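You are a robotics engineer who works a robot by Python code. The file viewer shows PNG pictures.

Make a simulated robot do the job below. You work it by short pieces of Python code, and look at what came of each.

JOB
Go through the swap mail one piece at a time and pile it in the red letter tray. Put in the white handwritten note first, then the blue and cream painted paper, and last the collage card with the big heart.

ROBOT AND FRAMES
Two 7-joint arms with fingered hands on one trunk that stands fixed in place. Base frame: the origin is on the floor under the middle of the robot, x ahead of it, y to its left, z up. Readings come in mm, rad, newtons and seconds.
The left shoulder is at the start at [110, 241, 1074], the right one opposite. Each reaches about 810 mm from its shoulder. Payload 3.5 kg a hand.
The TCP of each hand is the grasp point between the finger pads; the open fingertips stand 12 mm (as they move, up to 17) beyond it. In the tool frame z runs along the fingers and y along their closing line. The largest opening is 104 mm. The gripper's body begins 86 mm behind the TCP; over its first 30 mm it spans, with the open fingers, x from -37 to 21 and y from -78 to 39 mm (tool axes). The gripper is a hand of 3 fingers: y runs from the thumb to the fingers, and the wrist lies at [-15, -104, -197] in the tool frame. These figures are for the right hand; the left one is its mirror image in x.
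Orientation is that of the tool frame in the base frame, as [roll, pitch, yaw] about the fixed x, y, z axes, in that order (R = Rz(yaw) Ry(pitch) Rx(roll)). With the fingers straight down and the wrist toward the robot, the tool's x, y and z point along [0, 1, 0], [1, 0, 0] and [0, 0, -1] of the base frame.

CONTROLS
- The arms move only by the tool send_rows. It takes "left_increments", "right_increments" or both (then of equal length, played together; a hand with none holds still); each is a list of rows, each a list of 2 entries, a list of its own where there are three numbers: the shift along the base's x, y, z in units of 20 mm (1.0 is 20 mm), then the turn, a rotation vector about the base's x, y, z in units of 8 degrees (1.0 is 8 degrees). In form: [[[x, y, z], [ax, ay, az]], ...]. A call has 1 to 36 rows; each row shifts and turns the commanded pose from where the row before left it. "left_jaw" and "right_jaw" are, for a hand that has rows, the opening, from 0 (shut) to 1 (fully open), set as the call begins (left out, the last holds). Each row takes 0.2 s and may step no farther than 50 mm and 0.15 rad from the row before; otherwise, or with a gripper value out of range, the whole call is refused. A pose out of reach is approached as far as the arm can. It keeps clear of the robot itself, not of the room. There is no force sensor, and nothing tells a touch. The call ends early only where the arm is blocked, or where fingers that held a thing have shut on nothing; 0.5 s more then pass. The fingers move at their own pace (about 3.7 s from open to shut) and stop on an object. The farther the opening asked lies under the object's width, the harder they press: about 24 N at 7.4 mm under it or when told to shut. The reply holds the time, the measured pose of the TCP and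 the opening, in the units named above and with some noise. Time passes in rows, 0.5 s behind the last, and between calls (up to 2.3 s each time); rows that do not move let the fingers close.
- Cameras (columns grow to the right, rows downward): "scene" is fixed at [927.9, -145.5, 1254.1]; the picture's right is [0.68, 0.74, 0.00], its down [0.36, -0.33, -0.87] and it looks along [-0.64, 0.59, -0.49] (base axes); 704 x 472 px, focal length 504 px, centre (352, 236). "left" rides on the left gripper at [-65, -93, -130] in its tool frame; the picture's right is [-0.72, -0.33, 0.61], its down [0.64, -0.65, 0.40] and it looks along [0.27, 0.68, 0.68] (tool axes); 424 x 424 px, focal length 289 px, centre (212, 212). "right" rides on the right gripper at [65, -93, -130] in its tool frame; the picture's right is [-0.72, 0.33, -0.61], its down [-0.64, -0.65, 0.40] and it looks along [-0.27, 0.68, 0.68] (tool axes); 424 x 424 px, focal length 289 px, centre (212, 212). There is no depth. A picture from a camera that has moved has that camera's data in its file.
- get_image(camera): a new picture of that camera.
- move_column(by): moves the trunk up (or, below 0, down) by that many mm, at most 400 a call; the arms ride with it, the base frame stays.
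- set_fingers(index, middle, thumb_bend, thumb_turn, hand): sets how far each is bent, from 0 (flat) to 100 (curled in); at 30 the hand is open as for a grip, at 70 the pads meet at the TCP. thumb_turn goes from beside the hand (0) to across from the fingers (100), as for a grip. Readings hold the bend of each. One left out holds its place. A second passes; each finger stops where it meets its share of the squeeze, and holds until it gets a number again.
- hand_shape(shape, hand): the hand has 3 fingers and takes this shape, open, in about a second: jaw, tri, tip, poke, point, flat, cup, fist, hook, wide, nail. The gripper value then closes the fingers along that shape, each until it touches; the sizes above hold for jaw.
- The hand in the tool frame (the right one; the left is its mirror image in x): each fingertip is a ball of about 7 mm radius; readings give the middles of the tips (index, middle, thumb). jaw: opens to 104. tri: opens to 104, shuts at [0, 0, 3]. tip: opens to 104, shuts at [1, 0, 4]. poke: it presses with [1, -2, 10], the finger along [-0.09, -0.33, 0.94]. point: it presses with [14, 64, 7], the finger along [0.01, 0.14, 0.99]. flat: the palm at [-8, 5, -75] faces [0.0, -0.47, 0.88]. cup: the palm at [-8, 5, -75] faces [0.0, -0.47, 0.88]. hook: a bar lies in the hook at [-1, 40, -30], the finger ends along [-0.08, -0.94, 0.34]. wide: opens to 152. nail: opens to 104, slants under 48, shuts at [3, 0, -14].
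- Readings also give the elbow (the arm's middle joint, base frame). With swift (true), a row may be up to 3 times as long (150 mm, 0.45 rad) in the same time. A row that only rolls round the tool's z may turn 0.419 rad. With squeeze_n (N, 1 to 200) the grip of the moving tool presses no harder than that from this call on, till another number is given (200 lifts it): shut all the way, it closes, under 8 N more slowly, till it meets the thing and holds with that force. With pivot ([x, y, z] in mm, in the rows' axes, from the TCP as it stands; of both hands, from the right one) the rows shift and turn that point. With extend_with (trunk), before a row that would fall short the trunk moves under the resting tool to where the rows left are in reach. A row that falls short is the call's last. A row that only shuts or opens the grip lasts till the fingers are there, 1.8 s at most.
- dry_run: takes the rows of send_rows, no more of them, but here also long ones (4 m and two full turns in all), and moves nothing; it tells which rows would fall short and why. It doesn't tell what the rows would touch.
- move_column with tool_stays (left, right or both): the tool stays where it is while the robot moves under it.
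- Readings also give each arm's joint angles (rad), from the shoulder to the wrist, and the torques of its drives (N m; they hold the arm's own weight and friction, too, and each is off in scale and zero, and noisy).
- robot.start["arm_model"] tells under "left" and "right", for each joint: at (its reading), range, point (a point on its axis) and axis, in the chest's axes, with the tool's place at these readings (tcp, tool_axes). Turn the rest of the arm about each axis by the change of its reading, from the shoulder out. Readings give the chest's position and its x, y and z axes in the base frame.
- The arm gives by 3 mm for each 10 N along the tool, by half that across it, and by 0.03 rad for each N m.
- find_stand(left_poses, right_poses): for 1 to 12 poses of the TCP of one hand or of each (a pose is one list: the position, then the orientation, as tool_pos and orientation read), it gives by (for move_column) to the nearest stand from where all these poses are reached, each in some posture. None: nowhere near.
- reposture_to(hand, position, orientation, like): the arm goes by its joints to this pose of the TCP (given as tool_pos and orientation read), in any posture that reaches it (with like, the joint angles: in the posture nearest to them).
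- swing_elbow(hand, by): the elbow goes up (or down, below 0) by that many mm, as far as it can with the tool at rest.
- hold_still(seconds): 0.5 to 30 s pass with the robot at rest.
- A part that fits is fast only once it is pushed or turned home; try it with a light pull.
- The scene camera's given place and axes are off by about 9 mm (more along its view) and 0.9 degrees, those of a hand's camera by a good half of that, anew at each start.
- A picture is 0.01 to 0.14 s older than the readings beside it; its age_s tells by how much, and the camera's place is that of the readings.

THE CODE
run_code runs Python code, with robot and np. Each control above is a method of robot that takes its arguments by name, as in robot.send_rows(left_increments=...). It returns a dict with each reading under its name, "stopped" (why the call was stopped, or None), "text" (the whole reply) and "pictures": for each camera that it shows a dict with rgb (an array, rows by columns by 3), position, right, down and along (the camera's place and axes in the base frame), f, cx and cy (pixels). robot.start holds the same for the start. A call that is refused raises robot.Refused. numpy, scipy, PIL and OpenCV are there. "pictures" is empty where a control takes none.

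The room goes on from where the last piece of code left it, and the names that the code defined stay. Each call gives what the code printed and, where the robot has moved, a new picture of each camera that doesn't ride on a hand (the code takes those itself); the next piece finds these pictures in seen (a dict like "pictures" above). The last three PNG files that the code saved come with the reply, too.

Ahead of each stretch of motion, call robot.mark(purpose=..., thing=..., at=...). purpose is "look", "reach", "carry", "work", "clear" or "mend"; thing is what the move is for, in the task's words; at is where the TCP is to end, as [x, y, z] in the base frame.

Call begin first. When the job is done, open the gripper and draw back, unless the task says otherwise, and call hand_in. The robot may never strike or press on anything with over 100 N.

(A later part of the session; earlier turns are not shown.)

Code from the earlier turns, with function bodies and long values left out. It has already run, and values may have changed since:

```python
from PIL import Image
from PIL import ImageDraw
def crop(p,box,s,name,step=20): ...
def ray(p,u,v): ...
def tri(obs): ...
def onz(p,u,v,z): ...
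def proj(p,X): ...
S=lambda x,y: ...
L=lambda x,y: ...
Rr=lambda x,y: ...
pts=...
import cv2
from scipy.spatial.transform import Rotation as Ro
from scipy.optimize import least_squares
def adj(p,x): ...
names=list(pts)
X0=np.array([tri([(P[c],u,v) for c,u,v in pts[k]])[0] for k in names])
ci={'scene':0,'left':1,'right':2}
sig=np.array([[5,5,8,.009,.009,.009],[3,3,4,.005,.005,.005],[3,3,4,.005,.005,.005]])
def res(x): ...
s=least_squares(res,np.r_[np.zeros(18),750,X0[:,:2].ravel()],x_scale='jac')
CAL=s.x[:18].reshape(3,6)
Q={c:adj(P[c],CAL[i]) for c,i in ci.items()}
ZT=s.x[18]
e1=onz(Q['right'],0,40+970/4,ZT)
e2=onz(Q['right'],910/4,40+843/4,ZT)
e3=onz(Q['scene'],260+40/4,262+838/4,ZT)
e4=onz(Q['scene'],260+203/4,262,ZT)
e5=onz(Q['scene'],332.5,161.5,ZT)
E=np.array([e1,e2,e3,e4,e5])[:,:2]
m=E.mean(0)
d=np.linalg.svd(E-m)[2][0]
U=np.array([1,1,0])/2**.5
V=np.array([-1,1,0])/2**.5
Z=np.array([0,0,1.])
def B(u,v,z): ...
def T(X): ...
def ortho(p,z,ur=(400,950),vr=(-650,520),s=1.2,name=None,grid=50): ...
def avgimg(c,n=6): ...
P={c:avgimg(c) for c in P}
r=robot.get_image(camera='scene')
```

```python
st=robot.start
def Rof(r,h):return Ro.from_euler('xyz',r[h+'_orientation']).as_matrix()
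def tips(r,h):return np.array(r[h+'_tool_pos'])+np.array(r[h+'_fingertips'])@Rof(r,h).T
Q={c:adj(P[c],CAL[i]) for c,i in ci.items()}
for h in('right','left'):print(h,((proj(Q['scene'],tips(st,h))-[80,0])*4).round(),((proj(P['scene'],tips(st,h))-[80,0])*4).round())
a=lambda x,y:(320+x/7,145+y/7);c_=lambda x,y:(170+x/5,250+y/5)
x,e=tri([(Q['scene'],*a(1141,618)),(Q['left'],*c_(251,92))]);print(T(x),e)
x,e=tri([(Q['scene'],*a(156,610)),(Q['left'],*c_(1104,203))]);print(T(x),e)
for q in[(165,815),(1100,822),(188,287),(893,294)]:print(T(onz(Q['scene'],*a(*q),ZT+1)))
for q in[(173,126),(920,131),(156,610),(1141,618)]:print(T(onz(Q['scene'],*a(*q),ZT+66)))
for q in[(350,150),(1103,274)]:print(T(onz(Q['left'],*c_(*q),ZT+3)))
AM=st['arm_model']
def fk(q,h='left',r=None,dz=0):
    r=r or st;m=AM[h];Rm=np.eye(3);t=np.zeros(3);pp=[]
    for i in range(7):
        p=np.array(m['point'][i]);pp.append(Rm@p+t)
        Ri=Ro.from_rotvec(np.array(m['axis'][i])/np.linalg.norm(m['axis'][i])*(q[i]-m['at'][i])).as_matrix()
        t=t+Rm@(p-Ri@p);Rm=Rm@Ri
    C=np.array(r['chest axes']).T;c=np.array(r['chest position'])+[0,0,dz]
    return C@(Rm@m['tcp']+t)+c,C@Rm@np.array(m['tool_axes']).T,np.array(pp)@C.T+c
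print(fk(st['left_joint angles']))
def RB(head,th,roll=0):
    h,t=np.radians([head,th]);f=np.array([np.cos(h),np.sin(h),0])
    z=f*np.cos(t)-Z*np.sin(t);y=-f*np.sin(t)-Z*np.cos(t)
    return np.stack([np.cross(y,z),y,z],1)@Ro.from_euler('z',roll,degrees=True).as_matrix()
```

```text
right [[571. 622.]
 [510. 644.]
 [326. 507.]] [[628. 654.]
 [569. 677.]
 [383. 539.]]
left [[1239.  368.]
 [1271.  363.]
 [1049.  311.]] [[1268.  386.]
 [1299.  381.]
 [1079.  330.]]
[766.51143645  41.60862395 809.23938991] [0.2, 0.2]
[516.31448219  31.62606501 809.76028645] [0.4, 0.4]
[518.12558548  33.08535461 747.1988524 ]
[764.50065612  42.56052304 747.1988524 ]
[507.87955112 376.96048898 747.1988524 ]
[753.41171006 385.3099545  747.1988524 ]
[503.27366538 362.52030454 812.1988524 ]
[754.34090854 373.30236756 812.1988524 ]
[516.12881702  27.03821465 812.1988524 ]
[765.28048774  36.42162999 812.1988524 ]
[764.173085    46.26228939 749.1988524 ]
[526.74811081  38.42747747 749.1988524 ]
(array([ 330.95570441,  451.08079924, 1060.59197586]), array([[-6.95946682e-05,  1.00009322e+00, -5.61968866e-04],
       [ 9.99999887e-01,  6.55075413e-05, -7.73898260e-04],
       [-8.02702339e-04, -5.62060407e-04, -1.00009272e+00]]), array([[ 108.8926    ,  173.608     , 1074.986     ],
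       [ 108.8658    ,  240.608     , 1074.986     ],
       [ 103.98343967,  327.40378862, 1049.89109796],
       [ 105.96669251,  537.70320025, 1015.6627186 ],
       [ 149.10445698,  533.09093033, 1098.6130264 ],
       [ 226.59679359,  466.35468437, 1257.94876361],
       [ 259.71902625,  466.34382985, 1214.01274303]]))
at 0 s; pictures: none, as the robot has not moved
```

```python
tipobs=[(tips(st,'right')[0],(593,640)),(tips(st,'right')[1],(526,668)),(tips(st,'right')[2],(336,522)),(tips(st,'left')[0],(1258,372)),(tips(st,'left')[1],(1292,372)),(tips(st,'left')[2],(1064,320))]
def res2(x):
    r=[res(x)];q=adj(P['scene'],x[:6])
    for X,(u,v) in tipobs:r.append((proj(q,X)-[80+u/4,v/4])/1.2)
    XY=dict(zip(names,x[19:].reshape(-1,2)))
    return np.concatenate(r)
s=least_squares(res2,s.x,x_scale='jac')
CAL=s.x[:18].reshape(3,6);print(CAL.round(4),s.x[18],s.cost, np.sqrt(np.diag(np.linalg.inv(s.jac.T@s.jac)))[18:22])
XY=dict(zip(names,s.x[19:].reshape(-1,2)))
for k,xy in XY.items():print(k,T([*xy,0]).round(1))
for a_,b_ in[('n1','n2'),('n2','n3'),('n3','n4'),('n4','n1'),('c1','c2'),('c2','c3'),('c3','c4'),('c4','c1'),('b1','b2'),('b2','b3')]:print(a_,b_,np.linalg.norm(XY[a_]-XY[b_]).round(1))
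np.set_printoptions(suppress=True,precision=3,linewidth=160)
def ik(p,R,q0,h='left',dz=0,w=0.02,r=None):
    lo,hi=np.array(AM[h]['range']).T
    def f(q):
        a,b,_=fk(q,h,r,dz);return np.r_[(a-p)/100,Ro.from_matrix(b@R.T).as_rotvec()*2,w*(q-q0)]
    s=least_squares(f,np.clip(q0,lo+1e-3,hi-1e-3),bounds=(lo,hi));return s.x,np.linalg.norm(s.fun[:6])
rng=np.random.default_rng(0);lo,hi=np.array(AM['left']['range']).T
keys={'pinchN':(B(440,-175,750),RB(45,15)),'pinchB':(B(440,-355,750),RB(45,15)),'pinchB0':(B(440,-330,750),RB(10,15)),'place135':(B(650,160,775),RB(135,40)),'place45':(B(615,220,775),RB(45,40)),'dragC':(B(680,-140,760),RB(45,95))}
for k,(p,R) in keys.items():
    sol=[]
    for i in range(25):
        q,e=ik(p,R,rng.uniform(lo,hi),w=0.002)
        if e<0.01:sol.append((np.min(np.minimum(q-lo,hi-q)),q))
    sol.sort(key=lambda a:-a[0]);print(k,len(sol))
    for m,q in sol[:5]:print('  ',round(m,2),q.round(2),fk(q)[2][3].round(),fk(q)[2][5].round())
```

```text
[[ 1.42710e+00  2.02100e-01  1.88573e+01  1.40000e-03  7.20000e-03
  -5.30000e-03]
 [ 6.75300e-01 -2.82810e+00  1.59780e+00  1.90000e-03 -1.20000e-03
  -1.50000e-03]
 [ 3.18450e+00  6.18440e+00 -1.06947e+01 -2.40000e-03  1.30000e-03
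  -2.40000e-03]] 753.7748909820466 20.891805438951653 [2.28309161 1.85743467 1.60625273 1.79923879]
n1 [ 495.8 -124.     0. ]
n2 [626.  -76.4   0. ]
n3 [ 662.8 -177.3    0. ]
n4 [ 532.2 -225.     0. ]
c1 [682.4 -28.2   0. ]
c2 [832.7 -27.    0. ]
c3 [ 834.4 -252.7    0. ]
c4 [ 684.2 -254.4    0. ]
b1 [ 487.1 -278.3    0. ]
b2 [ 700.9 -262.7    0. ]
b3 [ 711.2 -401.5    0. ]
dot [ 838.2 -316.9    0. ]
blue [ 628.5 -343.4    0. ]
sp [ 539.9 -348.3    0. ]
blk [800.6  -1.1   0. ]
htip [703.8 -88.7   0. ]
n1 n2 138.6
n2 n3 107.5
n3 n4 139.0
n4 n1 107.4
c1 c2 150.3
c2 c3 225.7
c3 c4 150.2
c4 c1 226.1
b1 b2 214.3
b2 b3 139.2
pinchN 6
   0.05 [ 1.94  0.1  -2.35  2.12 -2.08  1.51  2.95] [ 411.  252. 1090.] [330.  61. 902.]
   0.0 [ 0.03 -0.4  -0.44  2.12  2.12  1.58  0.8 ] [ 73. 112. 803.] [330.  61. 902.]
   0.0 [ 0.32  0.04 -0.73  2.12 -0.66 -2.01 -1.96] [150. 234. 775.] [330.  61. 902.]
   0.0 [ 2.01  0.03 -2.42  2.12 -2.03  1.42  3.  ] [ 410.  231. 1110.] [330.  61. 902.]
   0.0 [ 1.4   0.4  -1.82  2.12 -2.48  2.01  2.53] [369. 334. 951.] [330.  61. 902.]
pinchB 13
   0.31 [ 1.56 -0.07 -1.84  1.31 -2.29  1.7   2.27] [396. 192. 990.] [457. -66. 902.]
   0.17 [ 1.36 -0.04 -1.57  1.31 -2.58  1.84  2.11] [378. 199. 942.] [457. -66. 902.]
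   0.12 [ 0.84 -0.25 -0.83  1.31  2.73  1.88  1.48] [283. 146. 846.] [457. -66. 902.]
   0.1 [ 0.85 -0.24 -0.85  1.31  2.76  1.89  1.5 ] [287. 149. 847.] [457. -66. 902.]
   0.08 [ 0.95 -0.16 -1.01  1.31 -0.17 -1.93 -1.5 ] [310. 168. 860.] [457. -66. 902.]
pinchB0 13
   0.42 [ 1.79  0.18 -2.15  1.89  0.71 -1.37 -0.95] [ 409.  271. 1050.] [386.  35. 902.]
   0.37 [ 1.7   0.23 -2.04  1.89 -2.49  1.44  2.11] [ 404.  285. 1025.] [386.  34. 902.]
   0.26 [ 0.79  0.21 -1.05  1.89 -0.05 -1.74 -1.94] [275. 279. 824.] [386.  34. 902.]
   0.26 [ 1.52  0.3  -1.85  1.89 -2.61  1.55  1.94] [389. 304. 979.] [386.  34. 902.]
   0.1 [ 0.49 -0.04 -0.71  1.89  2.76  1.65  0.79] [201. 211. 788.] [386.  34. 902.]
place135 18
   0.72 [-0.37  1.75  0.17  1.69  1.54 -1.29 -0.57] [ 166.  537. 1106.] [417. 524. 982.]
   0.68 [-0.42  1.71  0.26  1.69  1.5  -1.33 -0.57] [ 162.  538. 1096.] [417. 524. 982.]
   0.54 [ 1.65  1.53 -1.7   1.69  1.4  -1.46 -0.59] [ 150.  541. 1064.] [417. 524. 982.]
   0.54 [ 1.5   1.53 -1.54  1.69  1.39 -1.47 -0.59] [ 149.  541. 1062.] [417. 524. 982.]
   0.52 [ 1.23  1.52 -1.26  1.69  1.38 -1.48 -0.59] [ 148.  541. 1059.] [417. 524. 982.]
place45 19
   0.33 [ 1.47  0.07  1.74  2.18 -0.98 -1.64  1.68] [388. 289. 967.] [231. 520. 982.]
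   0.33 [ 1.76  0.14  1.89  2.18  2.04  1.37 -1.62] [ 403.  309. 1047.] [231. 520. 982.]
   0.33 [ 2.08  0.27  2.03  2.18  1.93  1.03 -1.78] [ 386.  346. 1136.] [231. 520. 982.]
   0.33 [ 2.21  0.33  2.08  2.18  1.9   0.89 -1.84] [ 370.  363. 1167.] [231. 520. 982.]
   0.33 [ 2.41  0.45  2.13  2.18  1.87  0.67 -1.94] [ 335.  393. 1208.] [231. 520. 982.]
dragC 0
at 0 s; pictures: none, as the robot has not moved
```

```python
from scipy.spatial.transform import Slerp, RotationSpline
from scipy.interpolate import PchipInterpolator
cmd={h:(np.array(st[h+'_tool_pos'],float),Rof(st,h)) for h in('left','right')}
def resample(fn,vmax=40,wmax=0.13,n=None,ramp=2):
    ss=np.linspace(0,1,401);ps=[fn(x) for x in ss]
    c=np.r_[0,np.cumsum([max(np.linalg.norm(b[0]-a[0])/vmax,Ro.from_matrix(b[1]@a[1].T).magnitude()/wmax,1e-9) for a,b in zip(ps,ps[1:])])]
    def prof(n):
        i=np.arange(n);return np.minimum(1,np.minimum(i+1,n-i)/(ramp+1))
    if n is None:
        n=1
        while prof(n).sum()<c[-1]:n+=1
    w=np.cumsum(prof(n));w=w/w[-1]*c[-1]
    return [fn(float(np.interp(x,c,ss))) for x in w]
def curve(wps,off=np.zeros(3),ts=None):
    # wps: TCP poses; the tool-frame point off follows a smooth curve
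    pp=np.array([p+R@off for p,R in wps]);R0=wps[0][1]
    if ts is None:
        d=[max(np.linalg.norm(pp[i+1]-pp[i])/40,Ro.from_matrix(wps[i+1][1]@wps[i][1].T).magnitude()/0.13,1e-3)**0.7 for i in range(len(wps)-1)]
        ts=np.r_[0,np.cumsum(d)]/np.sum(d)
    f=PchipInterpolator(ts,pp);g=PchipInterpolator(ts,[Ro.from_matrix(R@R0.T).as_rotvec() for p,R in wps])
    def fn(s):
        R=Ro.from_rotvec(g(s)).as_matrix()@R0;return f(s)-R@off,R
    return fn
def torows(start,poses):
    rows=[];p0,R0=start
    for p,R in poses:
        rows.append([((p-p0)/20).tolist(),(np.degrees(Ro.from_matrix(R@R0.T).as_rotvec())/8).tolist()]);p0,R0=p,R
    return rows
ZR=[[0,0,0],[0,0,0]]
TH=np.array([-0.4,-59.2,1.6])
def thumbpose(u,v,z,head,th):
    R=RB(head,th);return B(u,v,z)-R@TH,R
hov=thumbpose(562,-165,790,45,85)
pl=resample(curve([cmd['left'],hov]));pr=resample(curve([cmd['right'],(np.array([400,-280,1083.]),cmd['right'][1])]))
rl=torows(cmd['left'],pl);rr=torows(cmd['right'],pr);rr+=[ZR]*(len(rl)-len(rr));print(len(pl),len(pr))
print(robot.dry_run(left_increments=rl,right_increments=rr)['text'])
seq=[hov,thumbpose(562,-165,755,45,85),thumbpose(467,-165,755,45,30),(B(437,-170,751),RB(45,15)),(B(440,-160,860),RB(50,15)),(B(640,170,890),RB(120,25)),(B(640,180,775),RB(120,40)),(B(640,160,880),RB(120,60)),thumbpose(540,-350,790,45,70),thumbpose(467,-350,755,45,30),(B(437,-350,751),RB(45,15)),(B(440,-300,880),RB(50,15)),(B(640,150,890),RB(133,25)),(B(640,150,775),RB(133,40))]
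rl2=torows(cmd['left'],seq);rr2=torows(cmd['right'],[pr[-1]]*len(seq))
d=robot.dry_run(left_increments=rl2,right_increments=rr2);print(d)
```

```text
21 11
every row is in reach
left fingertips at the last pose, as now bent (base frame): [[428.0, 204.0, 778.0], [439.0, 191.0, 777.0], [514.0, 282.0, 790.0]]
right fingertips at the last pose, as now bent (base frame): [[458.0, -274.0, 1079.0], [459.0, -291.0, 1078.0], [341.0, -280.0, 1080.0]]
{'stopped': None, 'text': 'left hand would fall short: row 3, 4, 5, 6, 9, 10, 11, 12, 13 (row 3: joint 1, 2 at its end (1 is at the shoulder); short by 28.0 mm and 0.332 rad; another posture of the arm reaches the last pose; with extend_with the robot looks for a place from which the rows are in reach)\nleft fingertips at the last pose, as now bent (base frame): [[366.0, 530.0, 729.0], [378.0, 541.0, 728.0], [320.0, 588.0, 820.0]]\nright fingertips at the last pose, as now bent (base frame): [[458.0, -274.0, 1079.0], [459.0, -291.0, 1078.0], [341.0, -280.0, 1080.0]]', 'left hand would fall short': 'row 3, 4, 5, 6, 9, 10, 11, 12, 13 (row 3: joint 1, 2 at its end (1 is at the shoulder); short by 28.0 mm and 0.332 rad; another posture of the arm reaches the last pose; with extend_with the robot looks for a place from which the rows are in reach)', 'left fingertips at the last pose, as now bent (base frame)': [[366.0, 530.0, 729.0], [378.0, 541.0, 728.0], [320.0, 588.0, 820.0]], 'right fingertips at the last pose, as now bent (base frame)': [[458.0, -274.0, 1079.0], [459.0, -291.0, 1078.0], [341.0, -280.0, 1080.0]], 'pictures': {}}
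at 0 s; pictures: scene
```

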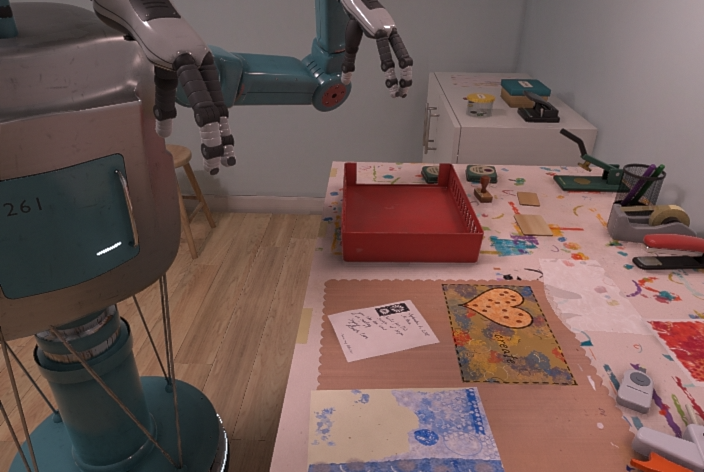

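```python
def fkfast(h='left',r=None,dz=0):
    r=r or st;m=AM[h];ax=np.array(m['axis']);ax/=np.linalg.norm(ax,axis=1)[:,None];pt=np.array(m['point']);at=np.array(m['at'])
    K=np.array([[[0,-a[2],a[1]],[a[2],0,-a[0]],[-a[1],a[0],0]] for a in ax]);K2=K@K
    C=np.array(r['chest axes']).T;c=np.array(r['chest position'])+[0,0,dz];tcp=np.array(m['tcp']);TA=Ro.from_matrix(np.array(m['tool_axes']).T).as_matrix();C=Ro.from_matrix(C).as_matrix()
    def f(q):
        Rm=C.copy();t=c.copy();pp=[];aa=[]
        for i in range(7):
            pp.append(Rm@pt[i]+t);aa.append(Rm@ax[i]);d=q[i]-at[i]
            Ri=np.eye(3)+np.sin(d)*K[i]+(1-np.cos(d))*K2[i];t=t+Rm@(pt[i]-Ri@pt[i]);Rm=Rm@Ri
        p=Rm@tcp+t;pp=np.array(pp);aa=np.array(aa)
        return p,Rm@TA,pp,np.r_[np.cross(aa,p-pp).T,aa.T]
    return f
def ik2(f,p,R,q,it=30):
    q=np.array(q,float)
    for _ in range(it):
        a,b,pp,J=f(q);e=np.r_[(p-a)/200,Ro.from_matrix(R@b.T).as_rotvec()];J=J.copy();J[:3]/=200
        if np.linalg.norm(e)<1e-4:break
        dq=J.T@np.linalg.solve(J@J.T+1e-4*np.eye(6),e);q+=dq*min(1,0.3/np.abs(dq).max())
    return q,np.linalg.norm(e)
def manifold(p,R,q0,dz=0,step=0.25):
    f=fkfast(dz=dz);q0,e=ik2(f,p,R,q0,100);out=[]
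    if e>1e-3:print('no');return
    for sg in(1,-1):
        q=q0.copy();n0=None;o=[]
        for i in range(18):
            n=np.linalg.svd(f(q)[3])[2][-1]
            n=n*sg*np.sign(n[0]) if n0 is None else n*np.sign(n@n0);n0=n
            q,_=ik2(f,p,R,q+n*step);o.append(q)
        out=o[::-1]+[q0]+out if sg<0 else o
    for q in out:
        m=np.min(np.minimum(q-lo,hi-q))
        if m>0:print('  ',round(m,2),q.round(2),f(q)[2][3].round())
q0=[1.9,.2,-2.2,1.8,1,-1.4,-.3]
for k,(p,R) in dict(hov=hov,pinch=seq[3],place=seq[6],pinchB=seq[10],placeB=seq[13]).items():
    print(k);manifold(p,R,q0)
```

```text
hov
   0.09 [ 1.1   0.7  -0.74  1.6   1.61 -1.91 -1.58] [305. 420. 929.]
   0.2 [ 1.19  0.76 -0.91  1.6   1.7  -1.81 -1.59] [308. 433. 952.]
   0.3 [ 1.3   0.81 -1.08  1.6   1.78 -1.71 -1.61] [311. 443. 975.]
   0.39 [ 1.42  0.85 -1.26  1.6   1.87 -1.62 -1.63] [315. 449. 997.]
   0.47 [ 1.55  0.87 -1.44  1.6   1.95 -1.54 -1.66] [ 318.  452. 1019.]
   0.55 [ 1.67  0.87 -1.62  1.6   2.03 -1.46 -1.7 ] [ 323.  453. 1040.]
   0.63 [ 1.79  0.86 -1.8   1.6   2.11 -1.38 -1.74] [ 327.  451. 1062.]
   0.59 [ 1.91  0.83 -1.98  1.6   2.2  -1.31 -1.79] [ 331.  446. 1083.]
   0.42 [ 2.02  0.79 -2.15  1.6   2.31 -1.24 -1.85] [ 336.  438. 1105.]
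   0.26 [ 2.12  0.74 -2.31  1.6   2.42 -1.17 -1.93] [ 342.  428. 1126.]
   0.11 [ 2.2   0.67 -2.46  1.6   2.55 -1.11 -2.01] [ 347.  414. 1146.]
pinch
   0.13 [ 0.08 -0.27 -0.51  2.15 -0.95 -1.71 -2.26] [ 83. 146. 788.]
   0.17 [ 0.16 -0.14 -0.59  2.15 -0.86 -1.83 -2.16] [104. 181. 778.]
   0.06 [ 0.24 -0.03 -0.67  2.15 -0.75 -1.94 -2.05] [127. 214. 774.]
   0.07 [ 1.53  0.37 -1.95  2.15  0.76 -1.93 -0.49] [384. 325. 980.]
   0.17 [ 1.65  0.32 -2.07  2.15  0.86 -1.83 -0.39] [ 397.  310. 1011.]
   0.29 [ 1.77  0.24 -2.19  2.15  0.94 -1.72 -0.3 ] [ 406.  291. 1043.]
   0.27 [ 1.88  0.16 -2.3   2.15  1.02 -1.59 -0.21] [ 411.  266. 1074.]
   0.16 [ 1.99  0.05 -2.4   2.15  1.09 -1.46 -0.14] [ 410.  237. 1104.]
   0.07 [ 2.09 -0.06 -2.5   2.15  1.15 -1.31 -0.07] [ 405.  204. 1130.]
place
   0.13 [-0.43  2.44 -0.49  1.84  2.22 -0.46 -1.02] [ 269.  447. 1229.]
   0.21 [-0.38  2.35 -0.45  1.84  2.05 -0.55 -0.91] [ 250.  464. 1224.]
   0.32 [-0.31  2.25 -0.41  1.84  1.9  -0.66 -0.83] [ 227.  483. 1214.]
   0.44 [-0.22  2.13 -0.37  1.84  1.76 -0.79 -0.77] [ 202.  502. 1197.]
   0.56 [-0.12  2.   -0.34  1.84  1.65 -0.93 -0.75] [ 177.  519. 1174.]
   0.67 [-0.    1.88 -0.35  1.84  1.55 -1.07 -0.74] [ 156.  531. 1148.]
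   0.67 [ 0.15  1.78 -0.41  1.84  1.47 -1.19 -0.75] [ 140.  538. 1124.]
   0.67 [ 0.33  1.72 -0.52  1.84  1.42 -1.26 -0.76] [ 131.  541. 1107.]
   0.67 [ 0.52  1.68 -0.67  1.84  1.4  -1.31 -0.77] [ 126.  542. 1096.]
   0.67 [ 0.7   1.66 -0.84  1.84  1.38 -1.34 -0.77] [ 123.  543. 1089.]
   0.65 [ 0.89  1.65 -1.    1.84  1.36 -1.36 -0.78] [ 121.  543. 1084.]
   0.63 [ 1.07  1.64 -1.17  1.84  1.35 -1.37 -0.78] [ 120.  543. 1080.]
   0.62 [ 1.25  1.64 -1.34  1.84  1.34 -1.39 -0.78] [ 119.  543. 1076.]
   0.61 [ 1.43  1.64 -1.51  1.84  1.33 -1.4  -0.79] [ 117.  543. 1073.]
   0.59 [ 1.61  1.64 -1.68  1.84  1.33 -1.41 -0.79] [ 116.  543. 1070.]
   0.58 [ 1.8   1.64 -1.86  1.84  1.32 -1.43 -0.79] [ 115.  543. 1067.]
   0.54 [ 1.98  1.65 -2.03  1.84  1.31 -1.44 -0.8 ] [ 114.  543. 1063.]
   0.37 [ 2.16  1.65 -2.19  1.84  1.3  -1.46 -0.8 ] [ 113.  543. 1059.]
   0.21 [ 2.35  1.67 -2.36  1.84  1.28 -1.48 -0.81] [ 111.  543. 1053.]
   0.05 [ 2.53  1.69 -2.52  1.84  1.26 -1.51 -0.82] [ 109.  542. 1044.]
pinchB
   0.06 [ 0.72 -0.34 -0.68  1.34 -0.64 -1.83 -1.8 ] [254. 122. 837.]
   0.12 [ 0.79 -0.27 -0.8   1.34 -0.48 -1.88 -1.7 ] [273. 141. 840.]
   0.08 [ 0.87 -0.2  -0.91  1.34 -0.32 -1.92 -1.6 ] [292. 158. 848.]
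   0.06 [ 0.95 -0.15 -1.03  1.34 -0.15 -1.95 -1.49] [310. 172. 859.]
   0.05 [ 1.04 -0.1  -1.14  1.34  0.01 -1.96 -1.38] [327. 184. 873.]
   0.06 [ 1.13 -0.07 -1.26  1.34  0.17 -1.95 -1.27] [343. 193. 889.]
   0.09 [ 1.22 -0.04 -1.39  1.34  0.33 -1.92 -1.16] [359. 199. 908.]
   0.13 [ 1.31 -0.03 -1.51  1.34  0.49 -1.88 -1.06] [372. 202. 930.]
   0.19 [ 1.41 -0.03 -1.64  1.34  0.64 -1.82 -0.97] [384. 202. 953.]
   0.26 [ 1.51 -0.05 -1.78  1.34  0.79 -1.75 -0.88] [393. 198. 978.]
   0.33 [ 1.62 -0.08 -1.91  1.34  0.93 -1.66 -0.81] [ 399.  191. 1004.]
   0.28 [ 1.71 -0.12 -2.04  1.34  1.07 -1.57 -0.75] [ 402.  180. 1029.]
   0.23 [ 1.81 -0.17 -2.18  1.34  1.21 -1.46 -0.7 ] [ 402.  165. 1054.]
   0.16 [ 1.9  -0.24 -2.31  1.34  1.35 -1.35 -0.66] [ 397.  148. 1077.]
   0.08 [ 1.98 -0.32 -2.43  1.34  1.48 -1.23 -0.65] [ 389.  128. 1097.]
placeB
   0.01 [ 0.28  1.02  0.17  1.75  0.88 -2.   -0.81] [141. 500. 922.]
   0.12 [ 0.25  1.15  0.09  1.75  1.01 -1.89 -0.73] [137. 516. 953.]
   0.24 [ 0.23  1.27 -0.02  1.75  1.13 -1.77 -0.66] [136. 529. 985.]
   0.34 [ 0.27  1.38 -0.15  1.75  1.23 -1.66 -0.62] [ 138.  536. 1014.]
   0.42 [ 0.38  1.45 -0.32  1.75  1.29 -1.59 -0.59] [ 141.  539. 1033.]
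   0.46 [ 0.53  1.49 -0.51  1.75  1.32 -1.55 -0.58] [ 144.  540. 1044.]
   0.48 [ 0.69  1.5  -0.69  1.75  1.34 -1.53 -0.58] [ 145.  540. 1050.]
   0.5 [ 0.86  1.51 -0.87  1.75  1.35 -1.51 -0.57] [ 146.  540. 1053.]
   0.51 [ 1.03  1.52 -1.05  1.75  1.36 -1.5  -0.57] [ 147.  541. 1056.]
   0.52 [ 1.2   1.52 -1.23  1.75  1.37 -1.49 -0.57] [ 148.  541. 1059.]
   0.53 [ 1.38  1.53 -1.41  1.75  1.37 -1.48 -0.57] [ 148.  541. 1061.]
   0.54 [ 1.55  1.53 -1.59  1.75  1.38 -1.47 -0.56] [ 149.  541. 1063.]
   0.54 [ 1.72  1.53 -1.77  1.75  1.38 -1.46 -0.56] [ 150.  541. 1065.]
   0.55 [ 1.9   1.52 -1.95  1.75  1.39 -1.45 -0.56] [ 150.  541. 1067.]
   0.43 [ 2.07  1.52 -2.14  1.75  1.4  -1.44 -0.56] [ 151.  541. 1070.]
   0.25 [ 2.24  1.51 -2.32  1.75  1.41 -1.43 -0.56] [ 152.  540. 1073.]
   0.07 [ 2.41  1.5  -2.5   1.75  1.42 -1.41 -0.55] [ 154.  540. 1077.]
at 0 s; pictures: none, as the robot has not moved
```

```python
def dry(posesL,posesR=None,show=True):
    a=dict(left_increments=torows(cmd['left'],posesL))
    if posesR is not None:
        posesR=list(posesR)+[posesR[-1]]*(len(posesL)-len(posesR));a['right_increments']=torows(cmd['right'],posesR)
    t=robot.dry_run(**a)['text'];t='\n'.join(l for l in t.split('\n') if 'fingertips at' not in l)
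    if show:print(len(posesL),t)
    return t
dry(pl+seq[1:],pr)
for mid in[(np.array([420,330,900.]),RB(140,90)),(np.array([430,300,980.]),RB(150,90)),(np.array([450,330,950.]),RB(120,70)),(np.array([400,330,950.]),RB(100,90))]:
    p2=resample(curve([cmd['left'],mid,hov]),vmax=45,wmax=0.14);dry(p2+seq[1:],pr)
```

```text
34 left hand would fall short: row 23, 24, 25, 26, 29, 30, 31, 32, 33 (row 23: joint 1, 2 at its end (1 is at the shoulder); short by 28.0 mm and 0.332 rad; another posture of the arm reaches the last pose; with extend_with the robot looks for a place from which the rows are in reach)
33 left hand would fall short: row 22, 23, 24, 25, 28, 29, 30, 31, 32 (row 22: joint 1, 2 at its end (1 is at the shoulder); short by 28.0 mm and 0.332 rad; another posture of the arm reaches the last pose; with extend_with the robot looks for a place from which the rows are in reach)
33 left hand would fall short: row 22, 23, 24, 25, 28, 29, 30, 31, 32 (row 22: joint 1, 2 at its end (1 is at the shoulder); short by 28.0 mm and 0.332 rad; another posture of the arm reaches the last pose; with extend_with the robot looks for a place from which the rows are in reach)
33 left hand would fall short: row 22, 23, 24, 25, 28, 29, 30, 31, 32 (row 22: joint 1, 2 at its end (1 is at the shoulder); short by 28.0 mm and 0.332 rad; another posture of the arm reaches the last pose; with extend_with the robot looks for a place from which the rows are in reach)
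32 left hand would fall short: row 21, 22, 23, 24, 27, 28, 29, 30, 31 (row 21: joint 1, 2 at its end (1 is at the shoulder); short by 28.0 mm and 0.332 rad; another posture of the arm reaches the last pose; with extend_with the robot looks for a place from which the rows are in reach)
at 0 s; pictures: scene
```

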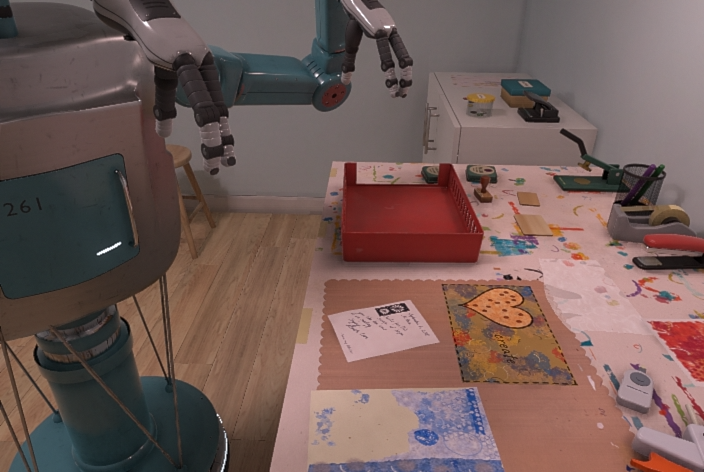

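```python
f=fkfast()
hov1=thumbpose(562,-160,850,50,85)
q1,e=ik2(f,*hov1,[1.67,0.87,-1.62,1.6,2.03,-1.46,-1.7]);print(q1,e,hov1[0])
qs=np.array(st['left_joint angles'])
for t in np.linspace(0,1,11):
    p,R,pp,_=f(qs+(q1-qs)*t);print(round(t,1),T(p).round(),R[:,2].round(2),pp[3].round(),pp[5].round())
for mid in[(np.array([440,260,900.]),RB(175,90)),(np.array([440,260,930.]),RB(150,70)),(np.array([440,260,930.]),RB(150,110))]:
    p2=resample(curve([cmd['left'],mid,hov]),vmax=48,wmax=0.148);dry(p2+seq[1:7],pr)
```

```text
[ 1.773  0.914 -1.574  1.654  2.095 -1.514 -1.557] 3.1120960899699006e-08 [472.84  238.716 846.434]
0.0 [ 553.   85. 1061.] [-0. -0. -1.] [ 106.  538. 1016.] [ 227.  466. 1258.]
0.1 [ 555.   59. 1033.] [-0.06 -0.01 -1.  ] [ 123.  534. 1002.] [ 266.  478. 1236.]
0.2 [ 554.   28. 1008.] [-0.1  -0.01 -1.  ] [144. 529. 990.] [ 308.  480. 1212.]
0.3 [549.  -6. 985.] [-0.11 -0.01 -0.99] [167. 523. 983.] [ 351.  472. 1187.]
0.4 [541. -42. 965.] [-0.1  -0.01 -1.  ] [192. 516. 980.] [ 393.  453. 1164.]
0.5 [529. -77. 946.] [-0.08 -0.01 -1.  ] [218. 507. 982.] [ 432.  425. 1143.]
0.6 [ 515. -109.  927.] [-0.06 -0.01 -1.  ] [243. 498. 989.] [ 465.  393. 1123.]
0.7 [ 502. -136.  908.] [-0.03 -0.   -1.  ] [ 266.  489. 1001.] [ 492.  359. 1104.]
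0.8 [ 493. -155.  888.] [-0.01  0.01 -1.  ] [ 287.  479. 1018.] [ 513.  329. 1086.]
0.9 [ 493. -165.  867.] [ 0.02  0.03 -1.  ] [ 303.  470. 1039.] [ 528.  306. 1068.]
1.0 [ 503. -166.  846.] [ 0.06  0.07 -1.  ] [ 316.  462. 1064.] [ 540.  295. 1052.]
30 left hand would fall short: row 5, 6, 7 (row 5: joint 4 at its end (1 is at the shoulder); short by 23.0 mm and 0.0 rad; another posture of the arm reaches the last pose; with extend_with the robot looks for a place from which the rows are in reach)
27 left hand would fall short: row 23, 24, 25, 26 (row 23: joint 1, 2 at its end (1 is at the shoulder); short by 28.0 mm and 0.332 rad; another posture of the arm reaches the last pose; with extend_with the robot looks for a place from which the rows are in reach)
27 left hand would fall short: row 4, 5, 6, 7, 8 (row 4: joint 4 at its end (1 is at the shoulder); short by 12.0 mm and 0.017 rad; another posture of the arm reaches the last pose; with extend_with the robot looks for a place from which the rows are in reach)
at 0 s; pictures: scene
```

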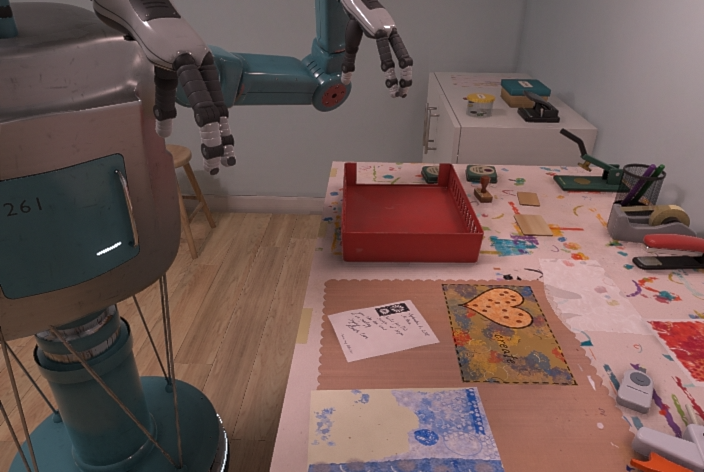

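```python
def eul(R):return Ro.from_matrix(R).as_euler('xyz').tolist()
LOG=[]
def show(r,h='left'):
    global last;last=r;LOG.append(r)
    print('stopped',r['stopped'],'t',r.get('t'))
    p=np.array(r[h+'_tool_pos']);R=Rof(r,h)
    print(' tcp T',T(p).round(1),'err',T(p-cmd[h][0]).round(1),'rot err',np.degrees(Ro.from_matrix(R@cmd[h][1].T).as_rotvec()).round(2),'open',r[h+'_opening'],'bend',r[h+'_bend'])
    print(' tips tool',r[h+'_fingertips'],'T',[T(x).round(1).tolist() for x in tips(r,h)])
    print(' q',r[h+'_joint angles'],'tau',r[h+'_joint torques'],'elbow',r[h+'_elbow'],'chest',r.get('chest position'))
robot.mark(purpose='reach',thing='white handwritten note',at=thumbpose(562,-165,757,45,85)[0].round().tolist())
r=robot.reposture_to(hand='left',position=hov1[0].tolist(),orientation=eul(hov1[1]),like=q1.tolist())
cmd['left']=hov1;show(r);print(r['text'])
V1={c:avgimg(c) for c in('left','right','scene')};r1=r
crop(V1['left'],(0,0,424,424),3,'a.png')
```

```text
stopped None t 4.8
 tcp T [ 503.8 -165.1  846.4] err [ 0.7  0.4 -0. ] rot err [0.09 0.08 0.12] open 103.9 bend [30.0, 30.0, 30.0, 97.0]
 tips tool [[-6.1, 57.4, 3.5], [9.9, 59.3, 3.8], [-0.4, -59.2, 1.4]] T [[446.6, -164.1, 837.9], [446.2, -180.2, 837.4], [562.6, -159.4, 850.2]]
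 q [1.805, 0.913, -1.621, 1.655, 2.114, -1.496, -1.566] tau [12.92, -0.4, 5.37, 0.31, 0.49, -0.05, 0.08] elbow [316.3, 463.0, 1068.4] chest [90.3, -0.3, 1080.0]
t: 4.8
left_tool_pos: [473.0, 239.5, 846.4]
left_orientation: [-3.054, 0.002, -0.696]
left_opening: 103.9
left_shape: jaw
left_bend: [30.0, 30.0, 30.0, 97.0]
left_fingertips: [[-6.1, 57.4, 3.5], [9.9, 59.3, 3.8], [-0.4, -59.2, 1.4]]
left_joint angles: [1.805, 0.913, -1.621, 1.655, 2.114, -1.496, -1.566]
left_joint torques: [12.92, -0.4, 5.37, 0.31, 0.49, -0.05, 0.08]
left_elbow: [316.3, 463.0, 1068.4]
right_tool_pos: [466.0, 71.1, 1083.2]
right_orientation: [3.14, 0.0, 1.57]
right_opening: 103.5
right_shape: jaw
right_bend: [30.0, 30.0, 30.0, 97.0]
right_fingertips: [[5.7, 58.6, 3.1], [-10.5, 59.4, 4.2], [0.4, -58.4, 2.0]]
right_joint angles: [2.241, 0.0, -1.295, 1.63, -1.792, 1.852, -1.574]
right_joint torques: [12.32, 2.7, 5.58, -1.88, -0.57, -0.02, 0.02]
right_elbow: [384.3, -210.3, 1205.9]
trunk travel left (down, up): [-173.0, 581.0]
chest position: [90.3, -0.3, 1080.0]
chest axes: [[0.9684, 0.0, -0.2496], [0.0, 1.0, 0.0], [0.2496, 0.0, 0.9684]]
at 5 s; pictures: scene, a.png
```

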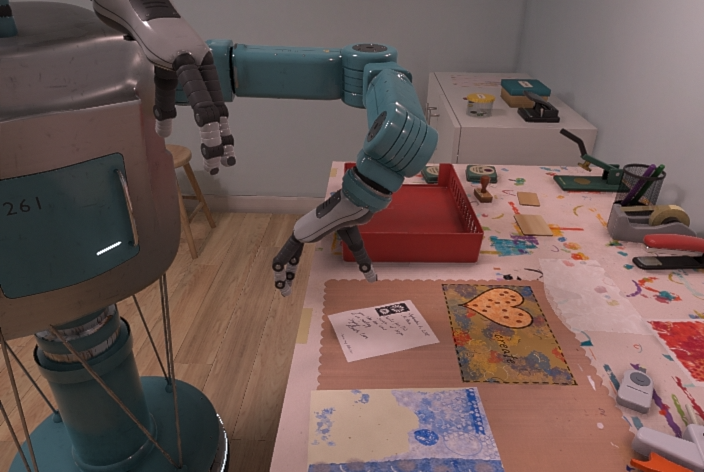

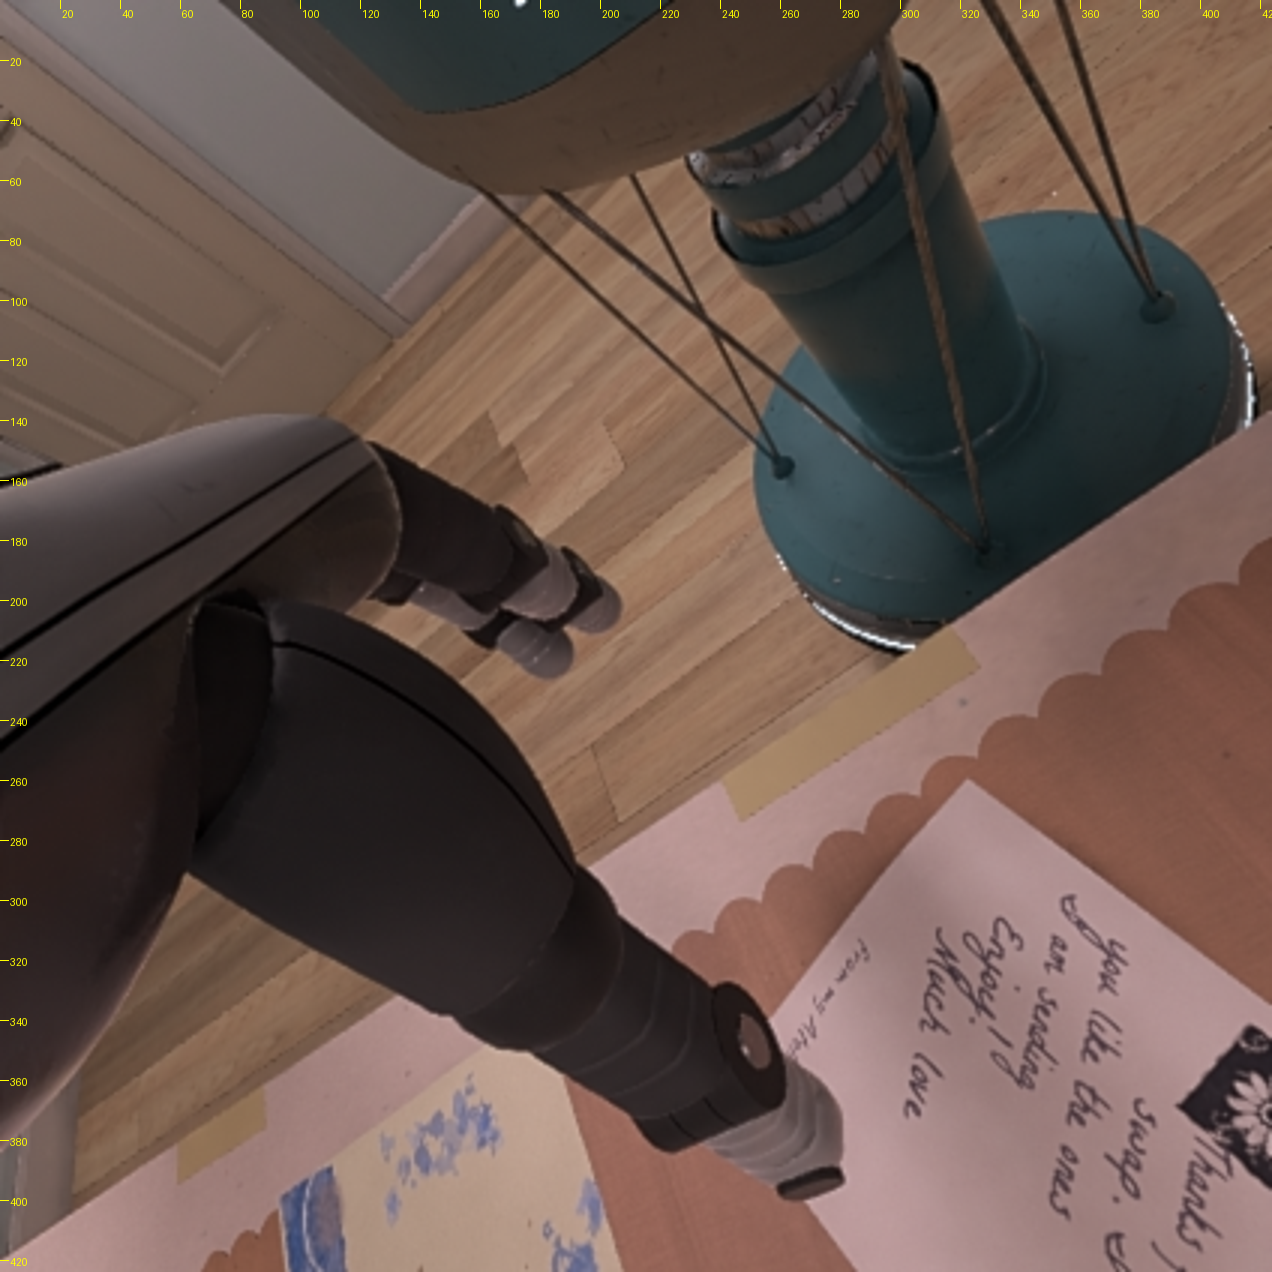

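```python
ZT=750.
VIEWS=[('scene',P['scene']),('left',P['left']),('right',P['right']),('left',V1['left'])]
ims=[ortho(adj(p,CAL[ci[c]]),ZT,ur=(430,640),vr=(-500,0),s=2.6) for c,p in VIEWS]
def stack(ims,name,horiz=False):
    Image.fromarray(np.concatenate([np.array(i) for i in ims],1 if horiz else 0)).save(name)
stack([ims[0],ims[3]],'a.png');stack([ims[1],ims[2]],'b.png')
crop(V1['scene'],(255,170,435,320),7,'c.png',10)
print(((proj(adj(P['scene'],CAL[0]),tips(r1,'left'))-[255,170])*7).round())
print((proj(adj(V1['left'],CAL[1]),tips(r1,'left'))*3).round(),(proj(V1['left'],tips(r1,'left'))*3).round())
```

```text
[[242. 803.]
 [228. 852.]
 [823. 756.]]
[[ 594.  620.]
 [ 547.  658.]
 [ 789. 1147.]] [[ 596.  607.]
 [ 549.  644.]
 [ 791. 1119.]]
at 5 s; pictures: a.png, b.png, c.png
```

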